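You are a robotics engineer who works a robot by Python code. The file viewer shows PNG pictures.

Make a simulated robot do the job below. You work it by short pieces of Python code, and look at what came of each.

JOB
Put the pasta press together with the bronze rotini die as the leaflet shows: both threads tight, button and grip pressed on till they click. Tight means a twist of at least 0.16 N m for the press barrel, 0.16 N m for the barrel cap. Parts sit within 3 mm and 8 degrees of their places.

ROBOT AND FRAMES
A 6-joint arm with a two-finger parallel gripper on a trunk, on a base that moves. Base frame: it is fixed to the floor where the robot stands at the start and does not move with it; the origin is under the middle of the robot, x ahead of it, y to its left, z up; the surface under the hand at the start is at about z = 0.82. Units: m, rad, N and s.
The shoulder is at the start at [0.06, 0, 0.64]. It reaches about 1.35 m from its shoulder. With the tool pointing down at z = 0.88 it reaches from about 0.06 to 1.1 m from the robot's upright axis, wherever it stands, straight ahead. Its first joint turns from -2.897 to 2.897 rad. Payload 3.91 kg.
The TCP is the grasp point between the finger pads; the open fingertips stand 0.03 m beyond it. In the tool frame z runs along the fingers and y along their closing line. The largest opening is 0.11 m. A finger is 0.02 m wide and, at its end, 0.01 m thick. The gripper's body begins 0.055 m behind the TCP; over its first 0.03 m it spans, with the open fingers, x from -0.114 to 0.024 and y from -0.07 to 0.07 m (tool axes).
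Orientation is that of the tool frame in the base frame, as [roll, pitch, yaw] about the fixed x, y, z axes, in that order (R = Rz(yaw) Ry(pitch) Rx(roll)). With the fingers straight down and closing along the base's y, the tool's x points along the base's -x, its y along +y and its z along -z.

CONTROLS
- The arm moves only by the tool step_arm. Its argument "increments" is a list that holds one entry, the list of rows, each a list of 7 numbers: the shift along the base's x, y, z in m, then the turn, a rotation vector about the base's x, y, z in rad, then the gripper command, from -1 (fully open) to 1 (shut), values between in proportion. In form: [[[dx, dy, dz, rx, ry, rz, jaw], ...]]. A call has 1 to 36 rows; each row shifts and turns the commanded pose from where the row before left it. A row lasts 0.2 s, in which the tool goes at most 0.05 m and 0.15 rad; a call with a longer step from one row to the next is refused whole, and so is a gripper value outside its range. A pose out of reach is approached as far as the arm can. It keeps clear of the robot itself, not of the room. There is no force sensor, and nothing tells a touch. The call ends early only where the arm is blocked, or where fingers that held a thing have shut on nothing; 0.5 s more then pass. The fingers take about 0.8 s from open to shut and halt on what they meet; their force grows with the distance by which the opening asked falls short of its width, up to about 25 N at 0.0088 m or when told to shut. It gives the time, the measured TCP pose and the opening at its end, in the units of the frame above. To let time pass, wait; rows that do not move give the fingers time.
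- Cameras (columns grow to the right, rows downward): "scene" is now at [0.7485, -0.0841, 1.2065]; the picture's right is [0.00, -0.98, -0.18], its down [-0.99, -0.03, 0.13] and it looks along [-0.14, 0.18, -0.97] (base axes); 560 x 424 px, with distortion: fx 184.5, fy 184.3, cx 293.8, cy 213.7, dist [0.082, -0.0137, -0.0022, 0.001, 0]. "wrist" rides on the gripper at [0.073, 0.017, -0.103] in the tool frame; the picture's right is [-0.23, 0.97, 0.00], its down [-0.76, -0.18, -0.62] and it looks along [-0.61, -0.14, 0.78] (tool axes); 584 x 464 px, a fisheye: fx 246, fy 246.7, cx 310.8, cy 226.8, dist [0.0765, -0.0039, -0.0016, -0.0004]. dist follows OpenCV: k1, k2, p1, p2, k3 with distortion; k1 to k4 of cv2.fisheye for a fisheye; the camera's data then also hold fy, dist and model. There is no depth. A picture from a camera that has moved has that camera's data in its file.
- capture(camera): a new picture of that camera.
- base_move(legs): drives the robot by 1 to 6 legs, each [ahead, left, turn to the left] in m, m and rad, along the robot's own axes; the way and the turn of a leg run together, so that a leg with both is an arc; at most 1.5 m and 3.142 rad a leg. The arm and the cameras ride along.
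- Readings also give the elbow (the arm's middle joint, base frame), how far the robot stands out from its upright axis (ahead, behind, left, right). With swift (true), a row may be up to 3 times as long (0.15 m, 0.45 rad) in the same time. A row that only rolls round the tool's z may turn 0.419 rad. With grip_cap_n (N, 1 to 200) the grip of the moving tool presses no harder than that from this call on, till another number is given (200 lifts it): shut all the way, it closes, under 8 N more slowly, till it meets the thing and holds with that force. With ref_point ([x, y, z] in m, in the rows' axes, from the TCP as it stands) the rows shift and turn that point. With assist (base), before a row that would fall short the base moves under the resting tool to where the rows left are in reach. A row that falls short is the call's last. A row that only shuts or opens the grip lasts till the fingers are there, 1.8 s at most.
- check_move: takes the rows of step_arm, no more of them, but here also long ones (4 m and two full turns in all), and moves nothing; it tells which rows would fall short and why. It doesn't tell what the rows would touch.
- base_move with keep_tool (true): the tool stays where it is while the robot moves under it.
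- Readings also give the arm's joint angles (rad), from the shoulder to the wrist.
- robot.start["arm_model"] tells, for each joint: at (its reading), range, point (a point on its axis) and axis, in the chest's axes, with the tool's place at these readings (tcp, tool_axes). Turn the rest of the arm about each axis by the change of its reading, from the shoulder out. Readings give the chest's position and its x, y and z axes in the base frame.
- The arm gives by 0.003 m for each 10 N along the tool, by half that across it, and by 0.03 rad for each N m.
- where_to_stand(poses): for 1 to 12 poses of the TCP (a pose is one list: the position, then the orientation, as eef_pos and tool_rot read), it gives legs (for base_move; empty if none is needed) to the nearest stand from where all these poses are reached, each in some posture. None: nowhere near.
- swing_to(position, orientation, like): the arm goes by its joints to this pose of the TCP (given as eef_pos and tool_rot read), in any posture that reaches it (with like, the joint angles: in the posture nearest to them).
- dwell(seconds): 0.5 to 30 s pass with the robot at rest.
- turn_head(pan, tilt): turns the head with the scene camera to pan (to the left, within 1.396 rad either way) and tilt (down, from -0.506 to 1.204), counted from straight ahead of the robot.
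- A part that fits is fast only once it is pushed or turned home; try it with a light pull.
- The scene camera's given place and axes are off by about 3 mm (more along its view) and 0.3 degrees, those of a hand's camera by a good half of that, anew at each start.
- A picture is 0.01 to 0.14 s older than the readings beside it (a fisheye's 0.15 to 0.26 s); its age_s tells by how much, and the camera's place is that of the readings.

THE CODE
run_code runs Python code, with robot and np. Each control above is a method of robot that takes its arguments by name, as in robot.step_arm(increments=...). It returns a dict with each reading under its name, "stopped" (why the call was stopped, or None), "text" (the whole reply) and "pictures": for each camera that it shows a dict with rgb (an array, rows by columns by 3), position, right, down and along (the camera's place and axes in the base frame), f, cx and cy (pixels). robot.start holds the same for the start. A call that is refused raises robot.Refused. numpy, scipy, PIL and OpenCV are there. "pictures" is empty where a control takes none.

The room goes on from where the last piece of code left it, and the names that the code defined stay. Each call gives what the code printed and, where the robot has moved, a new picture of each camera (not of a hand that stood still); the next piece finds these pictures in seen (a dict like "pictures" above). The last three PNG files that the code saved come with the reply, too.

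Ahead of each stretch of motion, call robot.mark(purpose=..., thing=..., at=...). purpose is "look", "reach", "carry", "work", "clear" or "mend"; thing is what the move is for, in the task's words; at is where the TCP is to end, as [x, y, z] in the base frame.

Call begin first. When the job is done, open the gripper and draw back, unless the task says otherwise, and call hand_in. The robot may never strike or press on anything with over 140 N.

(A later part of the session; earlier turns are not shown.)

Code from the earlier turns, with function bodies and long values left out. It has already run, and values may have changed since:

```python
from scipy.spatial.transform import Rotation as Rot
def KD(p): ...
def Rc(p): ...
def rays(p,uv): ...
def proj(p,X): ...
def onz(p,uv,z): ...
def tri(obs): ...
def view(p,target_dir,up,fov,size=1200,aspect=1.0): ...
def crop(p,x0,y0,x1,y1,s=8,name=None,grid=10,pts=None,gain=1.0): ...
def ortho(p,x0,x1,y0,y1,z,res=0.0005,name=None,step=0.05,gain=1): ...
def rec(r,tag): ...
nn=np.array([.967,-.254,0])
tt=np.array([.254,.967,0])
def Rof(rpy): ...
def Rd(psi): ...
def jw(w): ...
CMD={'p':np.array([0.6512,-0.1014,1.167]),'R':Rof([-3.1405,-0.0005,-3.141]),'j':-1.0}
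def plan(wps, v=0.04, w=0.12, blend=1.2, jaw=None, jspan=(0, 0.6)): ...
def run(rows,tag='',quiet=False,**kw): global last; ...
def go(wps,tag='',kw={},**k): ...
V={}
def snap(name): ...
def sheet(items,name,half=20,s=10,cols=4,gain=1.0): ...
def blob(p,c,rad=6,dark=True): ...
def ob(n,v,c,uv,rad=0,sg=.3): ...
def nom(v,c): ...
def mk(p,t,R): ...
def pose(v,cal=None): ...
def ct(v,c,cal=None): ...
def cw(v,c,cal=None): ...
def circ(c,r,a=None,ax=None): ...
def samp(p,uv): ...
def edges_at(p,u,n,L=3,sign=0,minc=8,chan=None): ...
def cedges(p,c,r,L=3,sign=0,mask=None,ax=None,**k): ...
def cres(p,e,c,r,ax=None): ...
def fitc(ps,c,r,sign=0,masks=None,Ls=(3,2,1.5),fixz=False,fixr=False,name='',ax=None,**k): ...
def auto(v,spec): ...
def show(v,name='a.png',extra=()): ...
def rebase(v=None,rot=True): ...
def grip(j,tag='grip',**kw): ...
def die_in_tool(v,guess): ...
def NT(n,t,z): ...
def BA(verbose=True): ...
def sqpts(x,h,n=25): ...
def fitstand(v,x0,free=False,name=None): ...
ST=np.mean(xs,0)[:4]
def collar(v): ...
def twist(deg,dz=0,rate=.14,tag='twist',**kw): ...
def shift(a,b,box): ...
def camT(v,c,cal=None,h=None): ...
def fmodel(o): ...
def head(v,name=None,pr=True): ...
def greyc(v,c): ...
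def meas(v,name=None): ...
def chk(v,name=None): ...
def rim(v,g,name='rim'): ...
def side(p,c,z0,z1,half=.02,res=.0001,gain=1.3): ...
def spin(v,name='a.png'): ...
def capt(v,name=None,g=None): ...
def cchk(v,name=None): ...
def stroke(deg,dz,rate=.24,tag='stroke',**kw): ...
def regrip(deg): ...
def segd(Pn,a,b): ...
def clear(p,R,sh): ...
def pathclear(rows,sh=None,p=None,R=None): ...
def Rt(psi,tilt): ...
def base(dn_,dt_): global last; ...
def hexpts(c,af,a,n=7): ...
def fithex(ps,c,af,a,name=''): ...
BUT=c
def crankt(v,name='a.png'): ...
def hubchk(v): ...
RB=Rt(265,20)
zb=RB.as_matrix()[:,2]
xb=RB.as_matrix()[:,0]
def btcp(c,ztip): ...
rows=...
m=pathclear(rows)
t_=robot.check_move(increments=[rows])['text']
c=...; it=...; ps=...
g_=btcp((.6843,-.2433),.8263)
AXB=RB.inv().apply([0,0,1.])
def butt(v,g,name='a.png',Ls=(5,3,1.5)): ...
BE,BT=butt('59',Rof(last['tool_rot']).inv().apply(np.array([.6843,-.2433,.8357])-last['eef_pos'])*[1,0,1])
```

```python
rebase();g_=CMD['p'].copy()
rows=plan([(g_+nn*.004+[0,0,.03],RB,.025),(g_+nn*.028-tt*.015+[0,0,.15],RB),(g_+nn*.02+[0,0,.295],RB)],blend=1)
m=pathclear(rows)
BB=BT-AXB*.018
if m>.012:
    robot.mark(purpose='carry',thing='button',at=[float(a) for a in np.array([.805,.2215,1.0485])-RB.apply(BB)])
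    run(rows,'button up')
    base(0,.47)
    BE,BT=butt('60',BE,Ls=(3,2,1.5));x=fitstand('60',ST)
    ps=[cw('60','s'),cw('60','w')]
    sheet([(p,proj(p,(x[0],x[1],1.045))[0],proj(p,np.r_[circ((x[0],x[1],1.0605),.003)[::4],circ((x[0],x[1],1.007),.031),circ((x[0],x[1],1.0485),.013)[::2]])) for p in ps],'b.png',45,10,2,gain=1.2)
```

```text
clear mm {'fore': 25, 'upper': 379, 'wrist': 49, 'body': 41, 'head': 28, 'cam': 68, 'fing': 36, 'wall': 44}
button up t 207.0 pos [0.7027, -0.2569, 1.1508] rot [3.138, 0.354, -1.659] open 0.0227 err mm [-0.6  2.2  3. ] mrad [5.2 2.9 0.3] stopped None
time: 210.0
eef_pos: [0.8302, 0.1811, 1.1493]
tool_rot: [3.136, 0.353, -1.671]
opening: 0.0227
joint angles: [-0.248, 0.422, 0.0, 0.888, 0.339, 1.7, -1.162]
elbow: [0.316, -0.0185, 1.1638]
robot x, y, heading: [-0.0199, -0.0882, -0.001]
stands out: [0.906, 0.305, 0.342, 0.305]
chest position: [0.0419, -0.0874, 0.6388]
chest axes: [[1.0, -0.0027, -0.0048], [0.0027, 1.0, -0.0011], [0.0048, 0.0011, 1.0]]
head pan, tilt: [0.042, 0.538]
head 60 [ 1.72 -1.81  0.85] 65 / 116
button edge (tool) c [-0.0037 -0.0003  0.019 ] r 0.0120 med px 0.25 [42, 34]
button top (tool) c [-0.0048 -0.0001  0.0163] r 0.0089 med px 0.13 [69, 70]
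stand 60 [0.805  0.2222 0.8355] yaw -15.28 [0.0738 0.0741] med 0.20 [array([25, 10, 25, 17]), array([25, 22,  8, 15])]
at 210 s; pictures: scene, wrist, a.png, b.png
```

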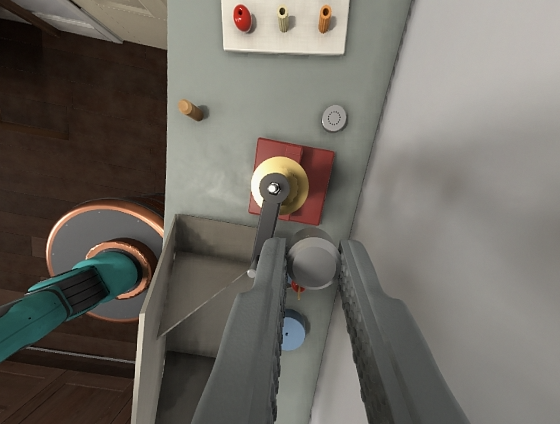

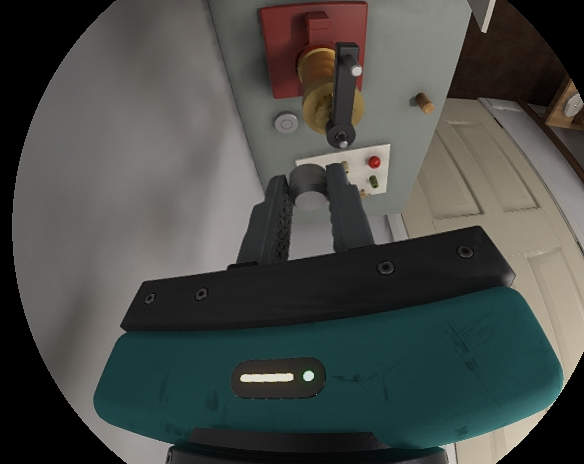

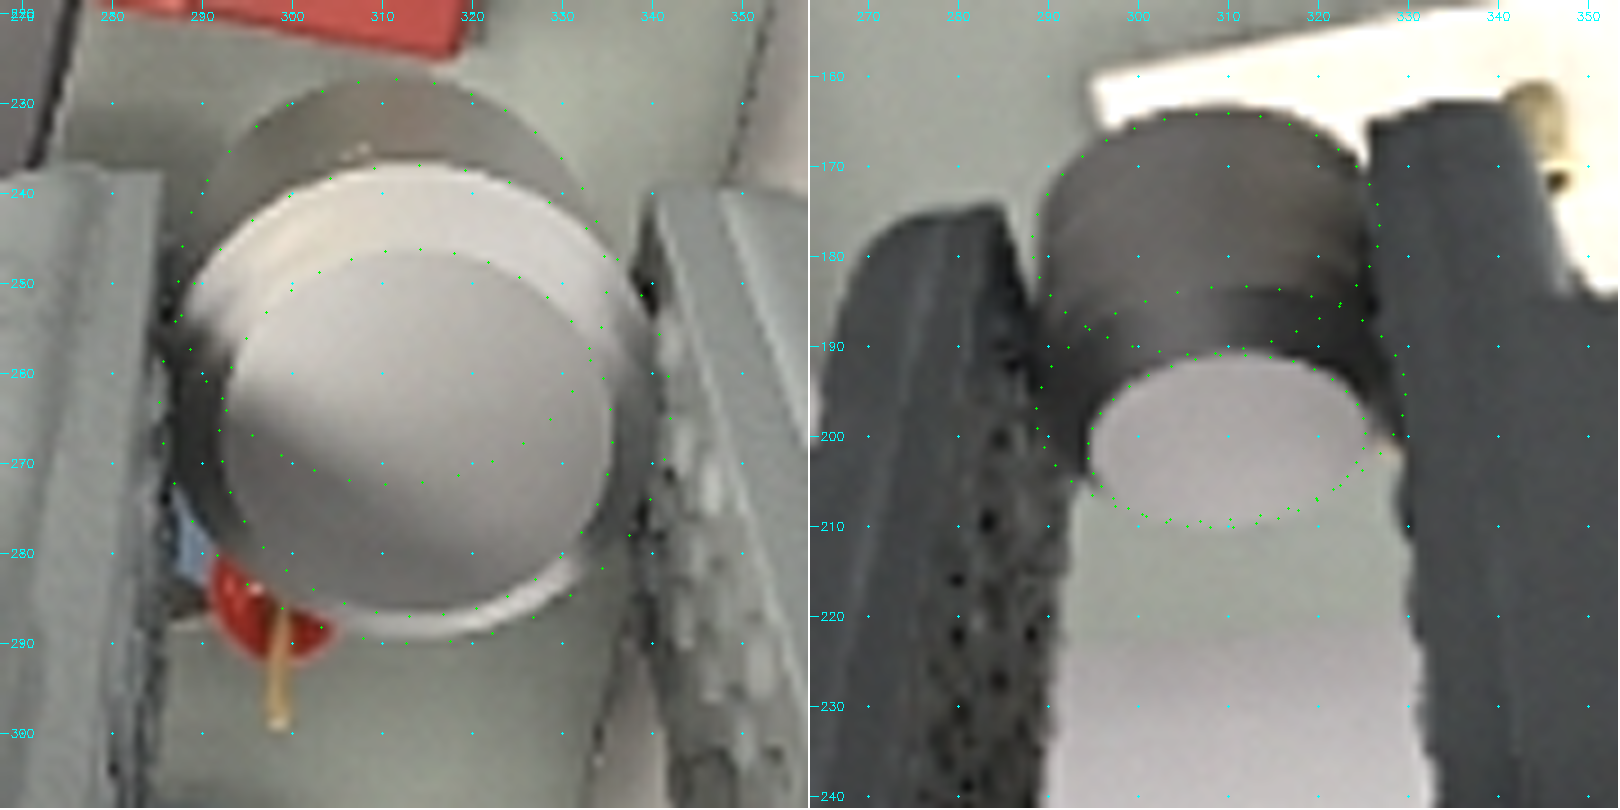

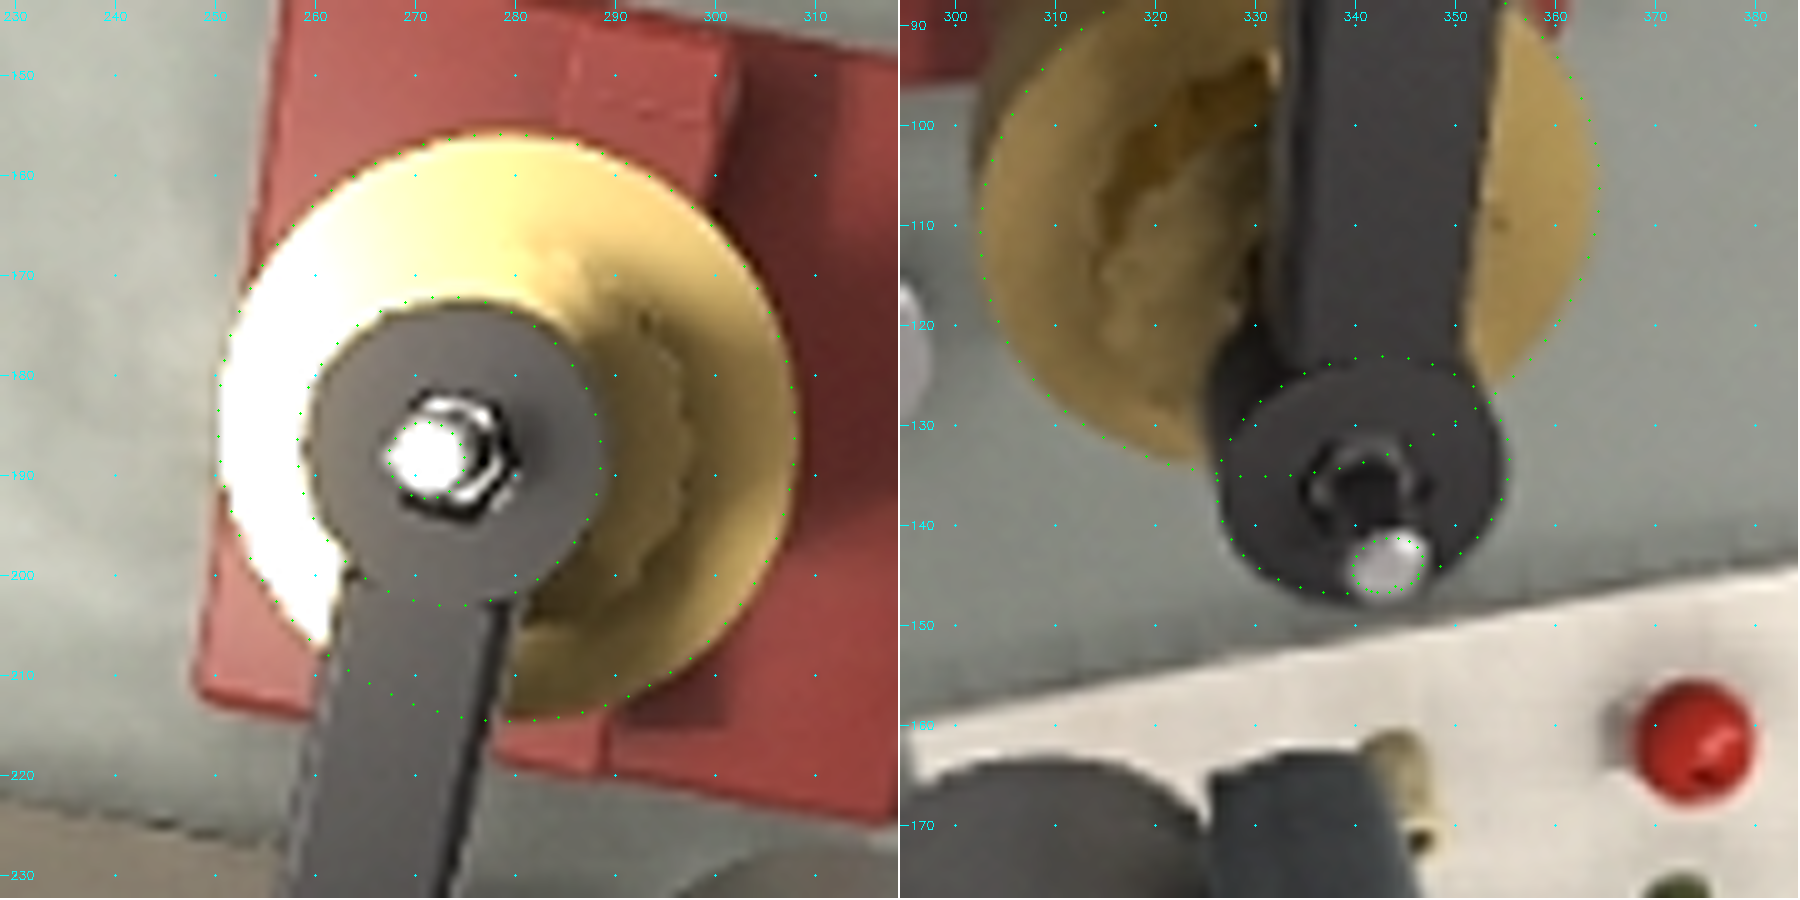

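```python
def farfrom(p,segs,d):
    def m(x,y):
        ok=np.ones(len(x),bool)
        for a,b,rr in segs:
            D=rays(p,np.c_[x,y]);S=np.array(a)+np.linspace(0,1,40)[:,None]*(np.array(b)-a)-p['position']
            ok&=np.linalg.norm(np.cross(D[:,None],S[None]),axis=2).min(1)>rr
        return ok
    return m
dirC=np.array([np.cos(np.radians(252)),np.sin(np.radians(252)),0])
def pressfit(v,c0,name=None,held=None):
    ps=[cw(v,'s'),cw(v,'w')];p,R=pose(v);o=V[v]['open']/2;hb=c0+[0,0,.036]
    fing=[(p+R.apply([xx,sg*(o+.005),.027]),p+R.apply([xx,sg*(o+.009),-.05]),.007) for sg in(1,-1) for xx in(-.006,.006)]+(held or [])
    arm=[(hb+dirC*.012,hb+dirC*.07,.0115)]
    c,r,it=fitc(ps,c0,.031,name='cap',masks=[farfrom(q,fing+arm+[(hb,hb,.016)],0) for q in ps],Ls=(4,2,1.5),minc=4)
    h,r,i=fitc(ps,c+[0,0,.042],.013,name='hub',masks=[farfrom(q,fing+arm,0) for q in ps],Ls=(2.5,1.5),minc=2.5,fixr=True,fixz=True)
    if name:sheet([(q,proj(q,h)[0],proj(q,np.r_[circ(h+[0,0,.012],.0027)[::4],circ(c,.031),circ(h,.013)[::2]])) for q in ps],name,48,9,2,gain=1.3)
    return c,h
c60,h60=pressfit('60',np.array([x[0],x[1],1.007]))
tp=tri([(ps[0],(271.2,188.2)),(ps[1],(343.1,144.6))]);print(tp,tp[0]-c60,h60-c60);TOFF=tp[0]-c60
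BT=np.array([-.00475,0,.01625]);BB=BT-AXB*.018
rebase('60');tg=tp[0]-RB.apply(BB)
rows=plan([(tg+[0,0,.022],RB,.02),(tg+[0,0,.0045],RB,.006)],blend=.8);pathclear(rows)
run(rows,'button over tip')
def bchk(v):
    global BE,BTn
    BE,BTn=butt(v,BE,Ls=(4,2,1.5));p,R=pose(v);bb=p+R.apply(BTn-AXB*.018)
    c,h=pressfit(v,c60,'b.png',[(bb+[0,0,.004],bb+[0,0,.012],.0135)]);print('bottom - tip mm: by cap',(bb-c-TOFF)*1e3,'by hub',(bb-h-[0,0,.012])*1e3,'top above cap disc',(bb[2]+.018-c[2])*1e3);return bb-c-TOFF
e=bchk('61')
```

```text
cap c [0.8053 0.2219 1.007 ] r 0.0309 med px 0.13 [61, 45]
hub c [0.8054 0.2222 1.049 ] r 0.0130 med px 0.34 [50, 52]
(array([0.8052, 0.2224, 1.0609]), [array([0.1, 0. ]), array([ 0.1, -0. ])]) [-0.0001  0.0005  0.0539] [0.0001 0.0003 0.042 ]
clear mm {'fore': 125, 'upper': 248, 'wrist': 108, 'body': 71, 'head': 125, 'cam': 67, 'fing': 84, 'wall': 40}
button over tip t 212.0 pos [0.8046, 0.213, 1.0999] rot [-3.14, 0.355, -1.659] open 0.0227 err mm [0.3 0.6 2.8] mrad [ 5.8 -2.  -1.5] stopped None
head 61 [-0.14 -1.77  0.21] 59 / 116
button edge (tool) c [-0.0037 -0.      0.019 ] r 0.0120 med px 0.31 [42, 34]
button top (tool) c [-0.0048  0.0001  0.0163] r 0.0090 med px 0.16 [70, 72]
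cap c [0.8054 0.2227 1.0078] r 0.0311 med px 0.19 [42, 45]
hub c [0.8052 0.222  1.0498] r 0.0130 med px 0.29 [28, 35]
bottom - tip mm: by cap [ 0.2398 -0.0014  6.5592] by hub [0.3198 1.2046 6.4966] top above cap disc 78.4965622315732
at 212 s; pictures: scene, wrist, a.png, b.png
```

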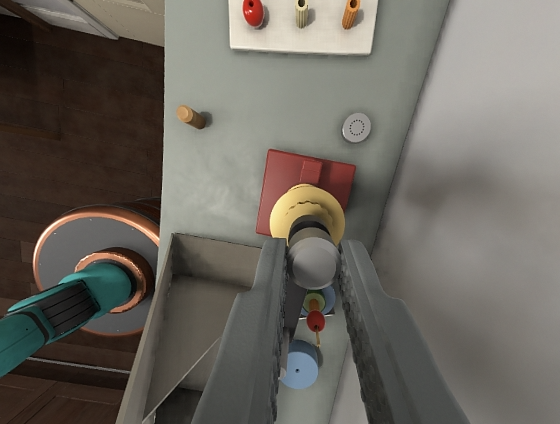

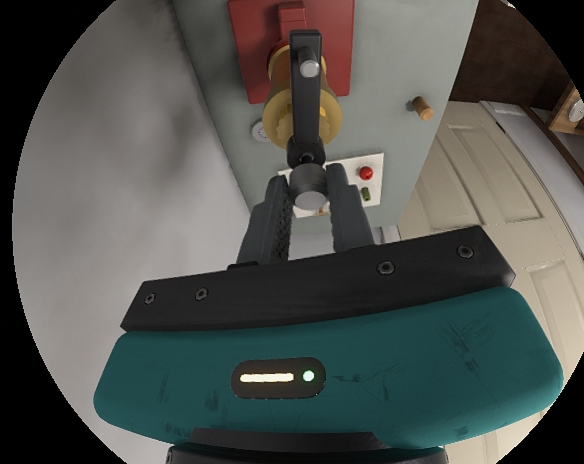

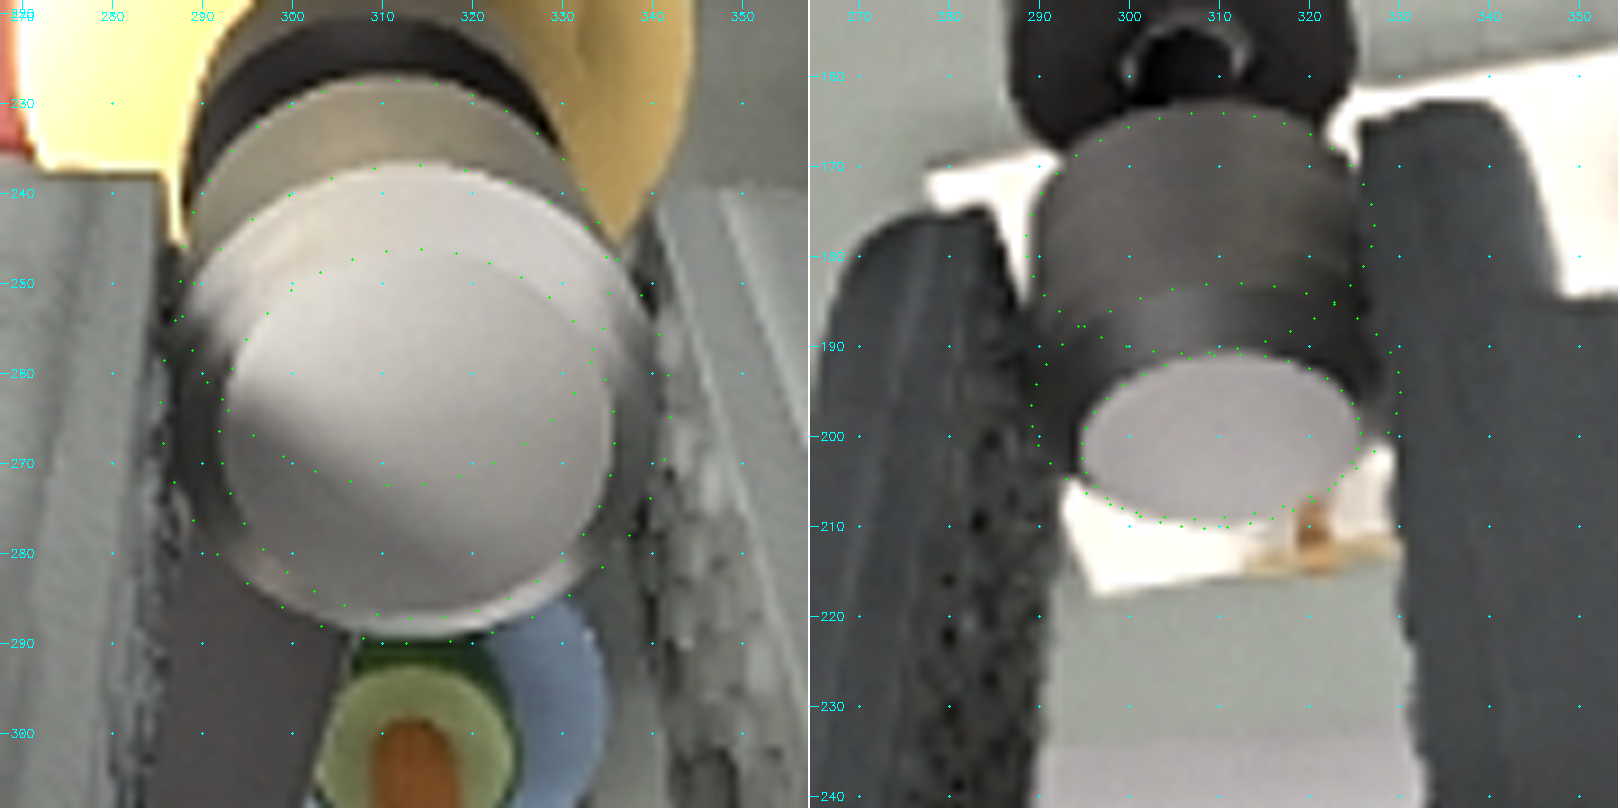

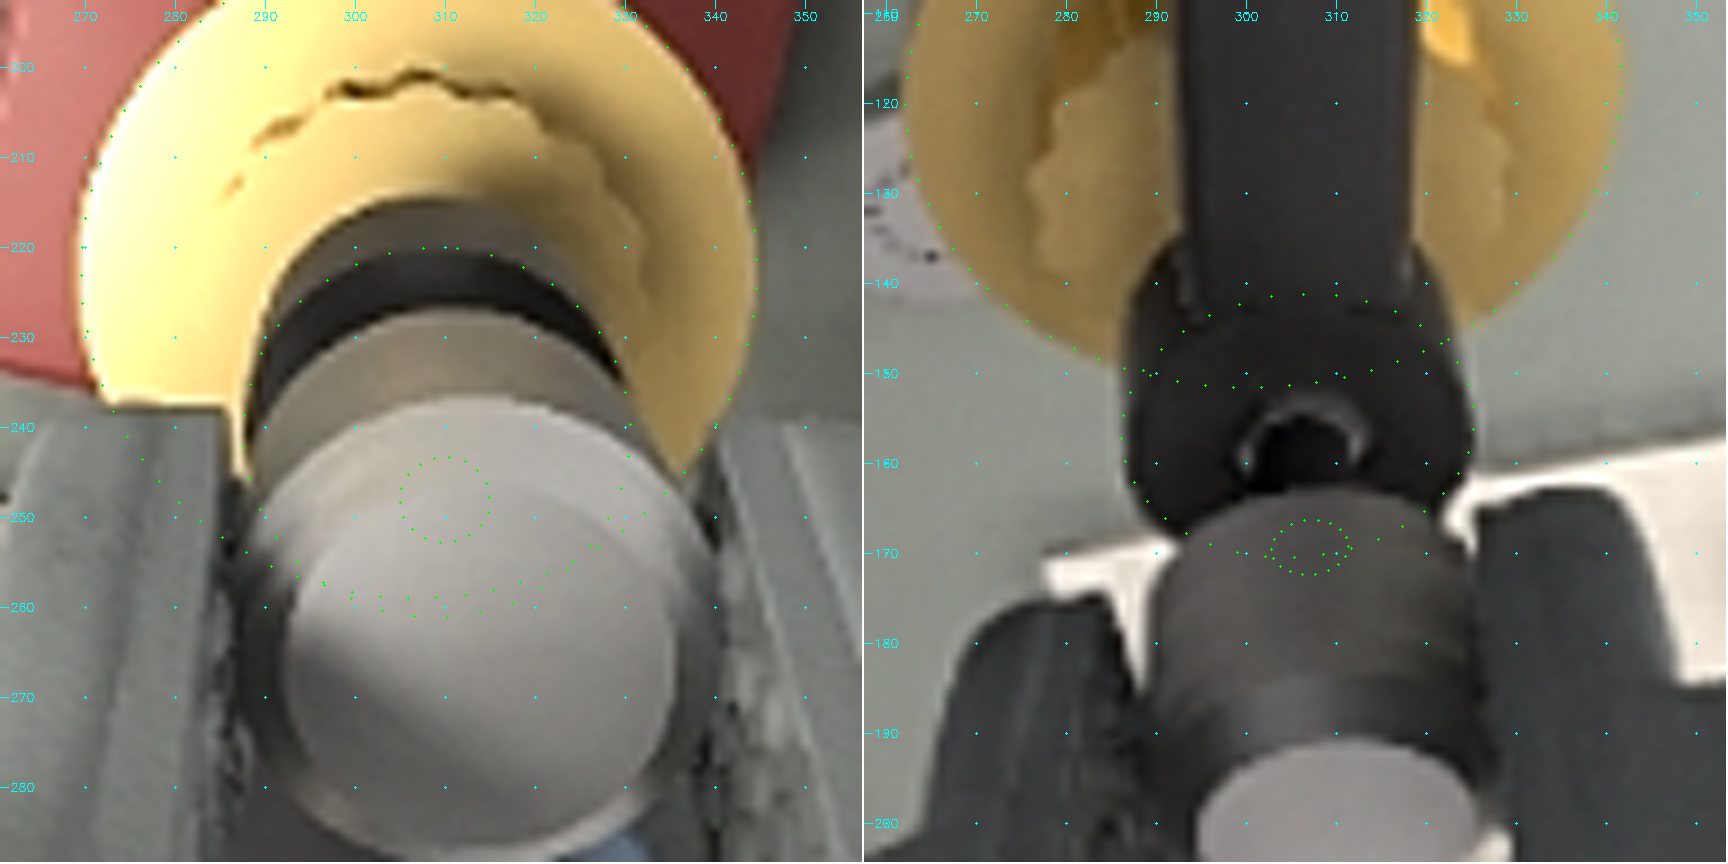

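```python
rebase('61',rot=False);p=CMD['p'].copy();PB=p.copy();Rn=Rot.from_rotvec([-.003,.001,0])*CMD['R']
go([(p+[-.0002,-.0002,-.0115],Rn,.003)],'button enter',blend=.5)
e=bchk('62')
```

```text
button enter t 213.3 pos [0.8045, 0.2115, 1.0863] rot [-3.14, 0.355, -1.659] open 0.0227 err mm [ 0.1 -1.3 -2.1] mrad [ 8.8 -3.  -1.5] stopped None
head 62 [-0.16 -1.93  0.22] 64 / 116
button edge (tool) c [-0.0037 -0.      0.0191] r 0.0120 med px 0.29 [42, 34]
button top (tool) c [-0.0047  0.0001  0.0163] r 0.0090 med px 0.15 [69, 72]
cap c [0.8058 0.2212 1.0057] r 0.0311 med px 0.10 [40, 47]
hub c [0.8055 0.2203 1.0477] r 0.0130 med px 0.20 [17, 12]
bottom - tip mm: by cap [-0.3424 -0.0306 -4.9791] by hub [-0.1312  1.4025 -5.0418] top above cap disc 66.95823013127323
at 213 s; pictures: scene, wrist, a.png, b.png
```

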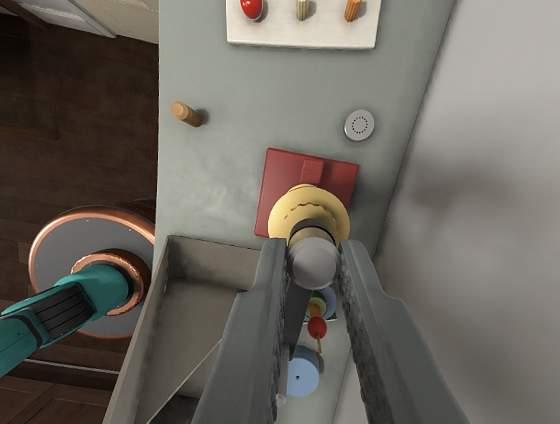

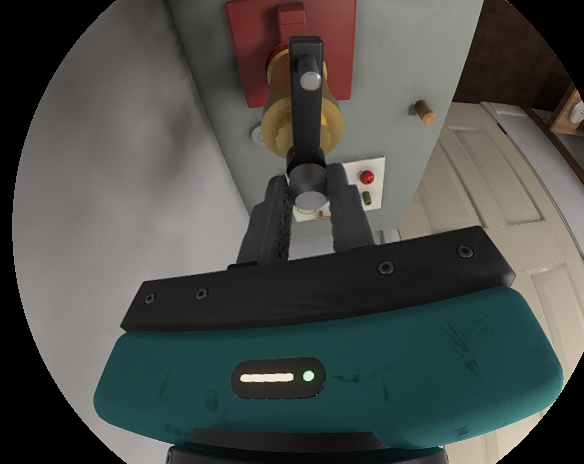

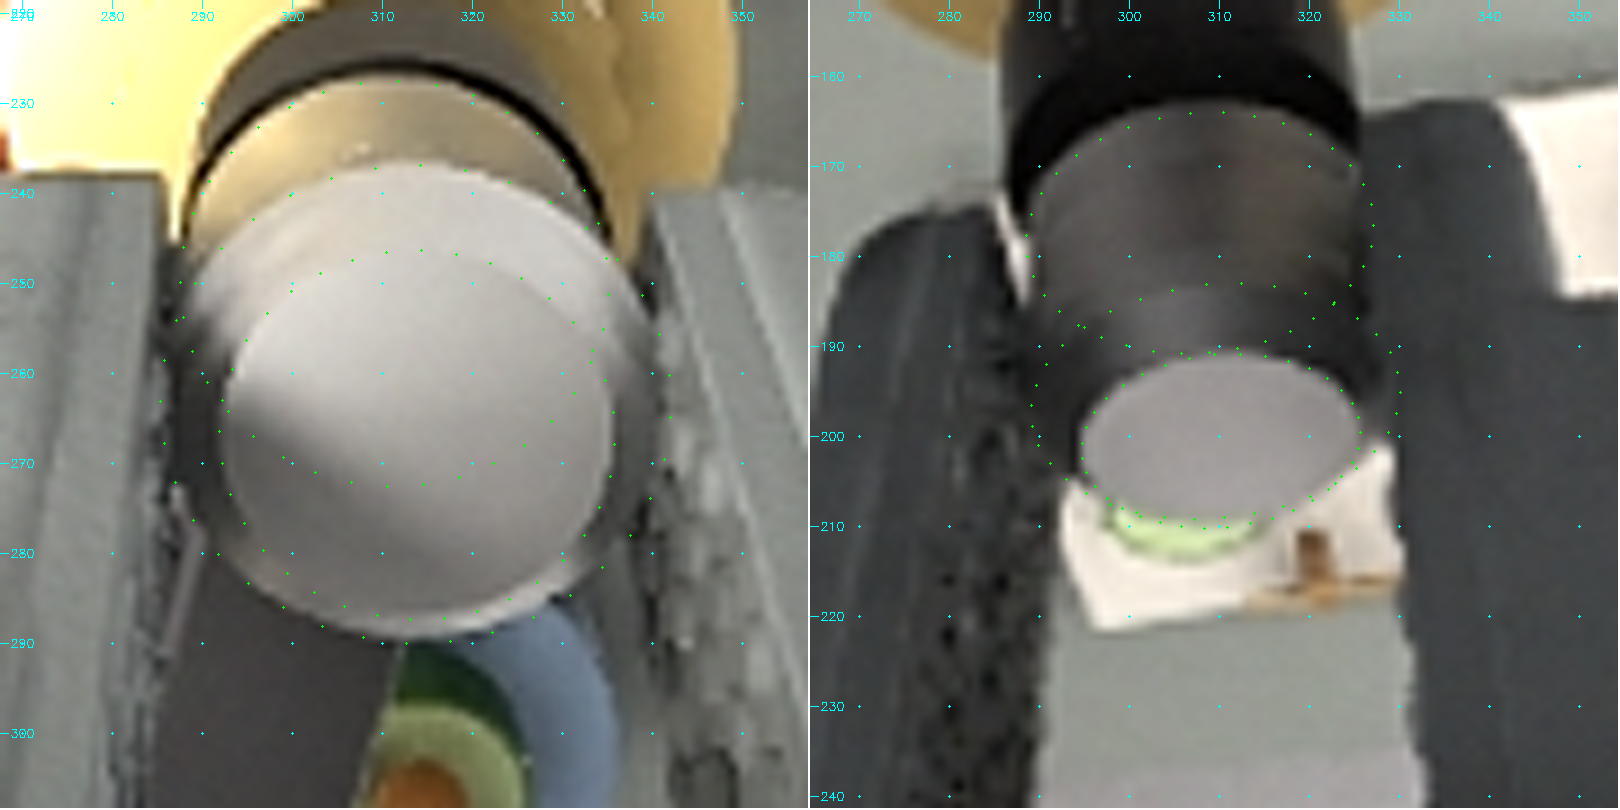

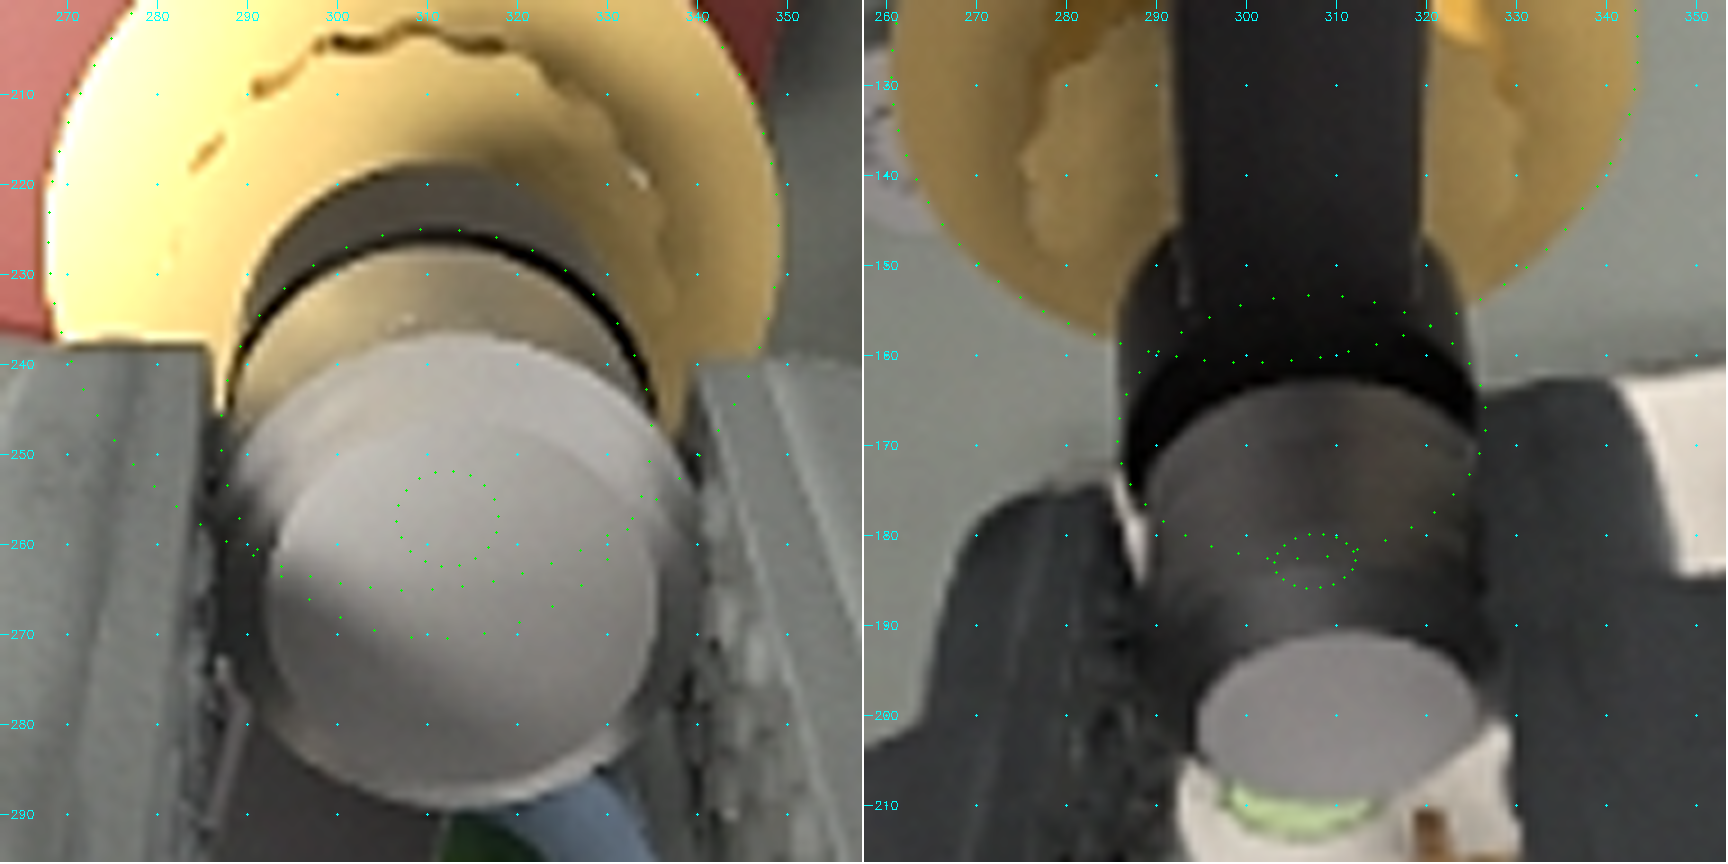

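```python
p=CMD['p'].copy()
robot.mark(purpose='work',thing='button',at=[float(a) for a in np.array(last['eef_pos'])-[0,0,.007]])
go([(p+[0,0,-.007],None,.003),(p+[.0001,.0008,-.013],None,.003)],'press button',blend=.5)
e=bchk('63')
```

```text
press button t 214.5 pos [0.8031, 0.2115, 1.0819] rot [-3.135, 0.353, -1.657] open 0.0227 err mm [-1.4 -2.1  6.5] mrad [ 6.4 -7.5 -1.2] stopped None
head 63 [ 1.77 -2.27  0.69] 57 / 116
button edge (tool) c [-0.0037 -0.0003  0.0191] r 0.0120 med px 0.25 [43, 33]
button top (tool) c [-0.0049 -0.0001  0.0164] r 0.0089 med px 0.15 [71, 72]
cap c [0.8049 0.2217 1.0061] r 0.0311 med px 0.19 [40, 45]
hub c [0.8028 0.218  1.0481] r 0.0130 med px 0.13 [0, 5]
bottom - tip mm: by cap [-0.4361 -0.4599 -9.8671] by hub [ 1.5503  3.6939 -9.9297] top above cap disc 62.07025881649009
at 215 s; pictures: scene, wrist, a.png, b.png
```

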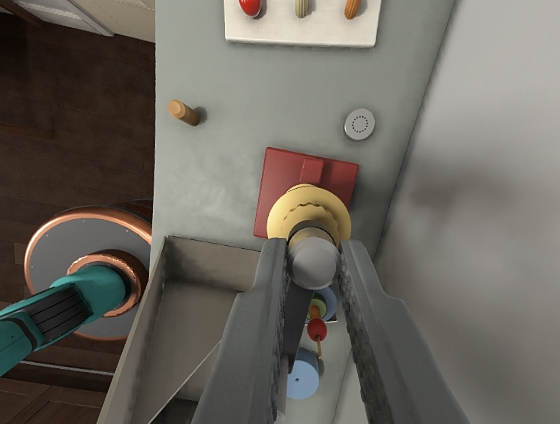

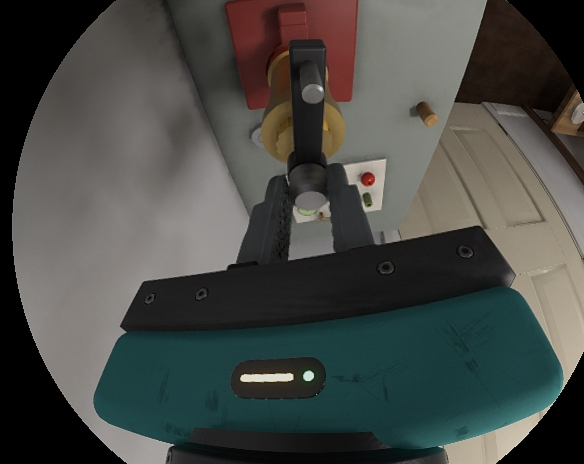

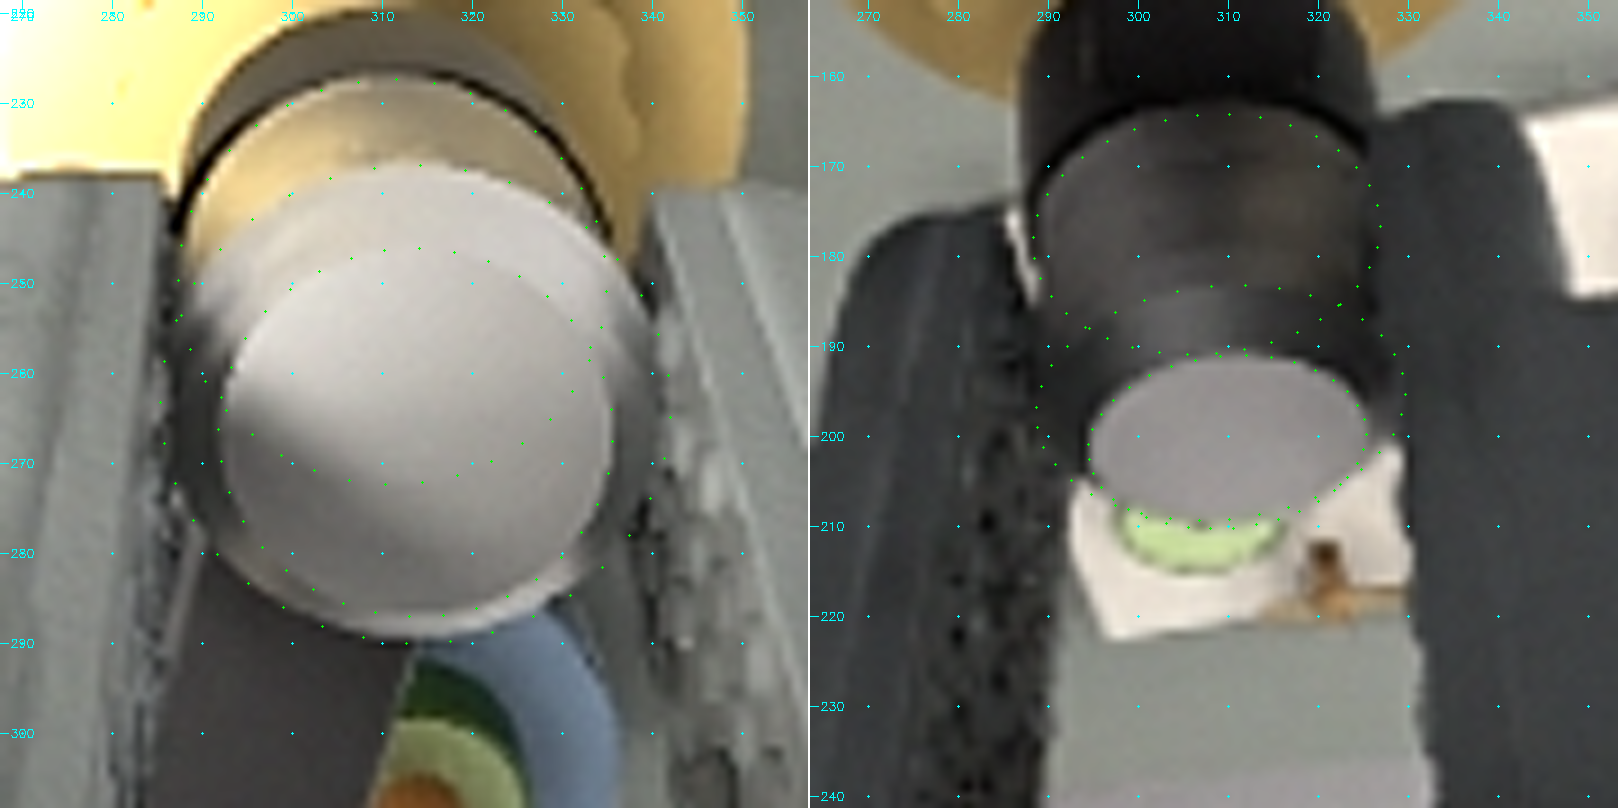

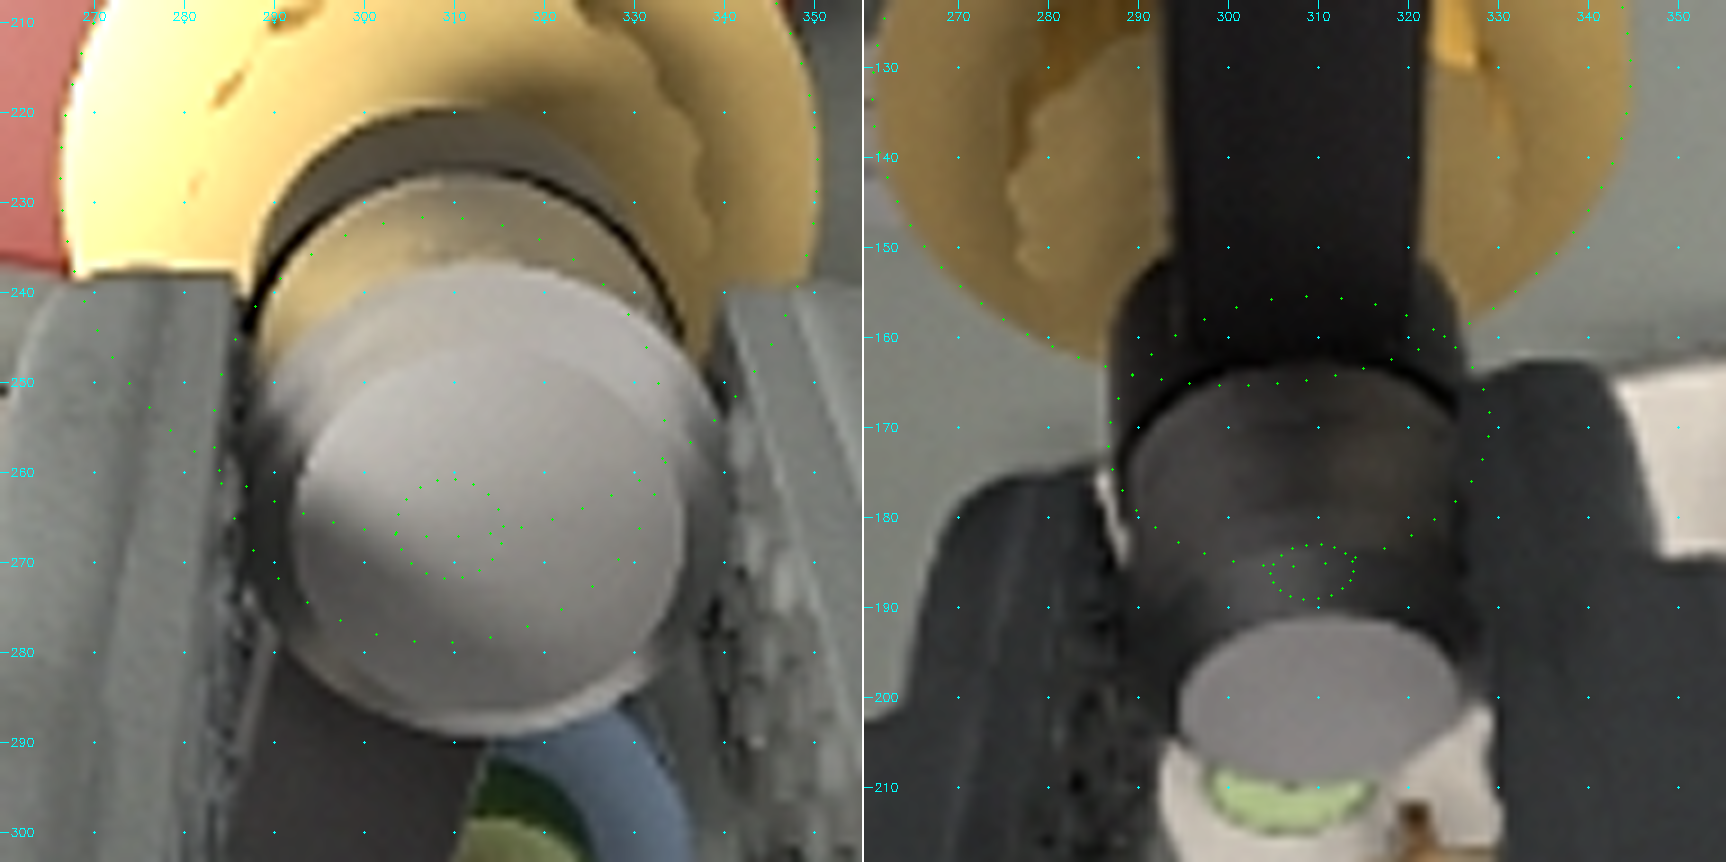

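```python
p=CMD['p'].copy()
go([(p+[0,.0004,-.003],None,.002)],'press more',blend=.3)
e=bchk('64')
go([(p+[-.0001,-.0008,.0105],None,.004)],'light pull',blend=.5)
e=bchk('65')
sheet([(V[v]['w'],(308,165)) for v in ('63','64','65')]+[(V[v]['w'],(310,75)) for v in ('63','64','65')],'a.png',40,7,3,gain=2.2)
```

```text
press more t 215.4 pos [0.8027, 0.2107, 1.0791] rot [-3.135, 0.355, -1.659] open 0.0228 err mm [-1.8 -3.3  6.7] mrad [ 8.4 -7.7 -3.2] stopped None
head 64 [-0.57 -1.94  0.1 ] 55 / 116
button edge (tool) c [-0.0047  0.0001  0.0167] r 0.0120 med px 0.21 [42, 31]
button top (tool) c [-0.0058  0.0001  0.0139] r 0.0089 med px 0.17 [70, 72]
cap c [0.8044 0.2209 1.006 ] r 0.0311 med px 0.16 [38, 45]
hub c [0.8029 0.2175 1.048 ] r 0.0130 med px 0.00 [0, 2]
bottom - tip mm: by cap [-0.6358 -0.2964 -9.9164] by hub [ 0.8212  3.5346 -9.979 ] top above cap disc 62.0209646166543
light pull t 217.0 pos [0.8039, 0.2116, 1.0816] rot [-3.141, 0.346, -1.658] open 0.0228 err mm [-0.5 -1.2 -4.3] mrad [-0.1 -1.3 -0.1] stopped None
head 65 [-0.49 -1.96  0.08] 55 / 116
button edge (tool) c [-0.0046  0.0001  0.0167] r 0.0120 med px 0.21 [42, 29]
button top (tool) c [-0.0058  0.0001  0.0139] r 0.0089 med px 0.15 [69, 72]
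cap c [0.8044 0.2219 1.006 ] r 0.0311 med px 0.18 [40, 45]
hub c [0.8028 0.2219 1.048 ] r 0.0130 med px 0.50 [14, 5]
bottom - tip mm: by cap [ 0.3767 -0.6491 -7.4271] by hub [ 1.8744 -0.1901 -7.4898] top above cap disc 64.51022943644125
at 217 s; pictures: scene, wrist, b.png, a.png
```

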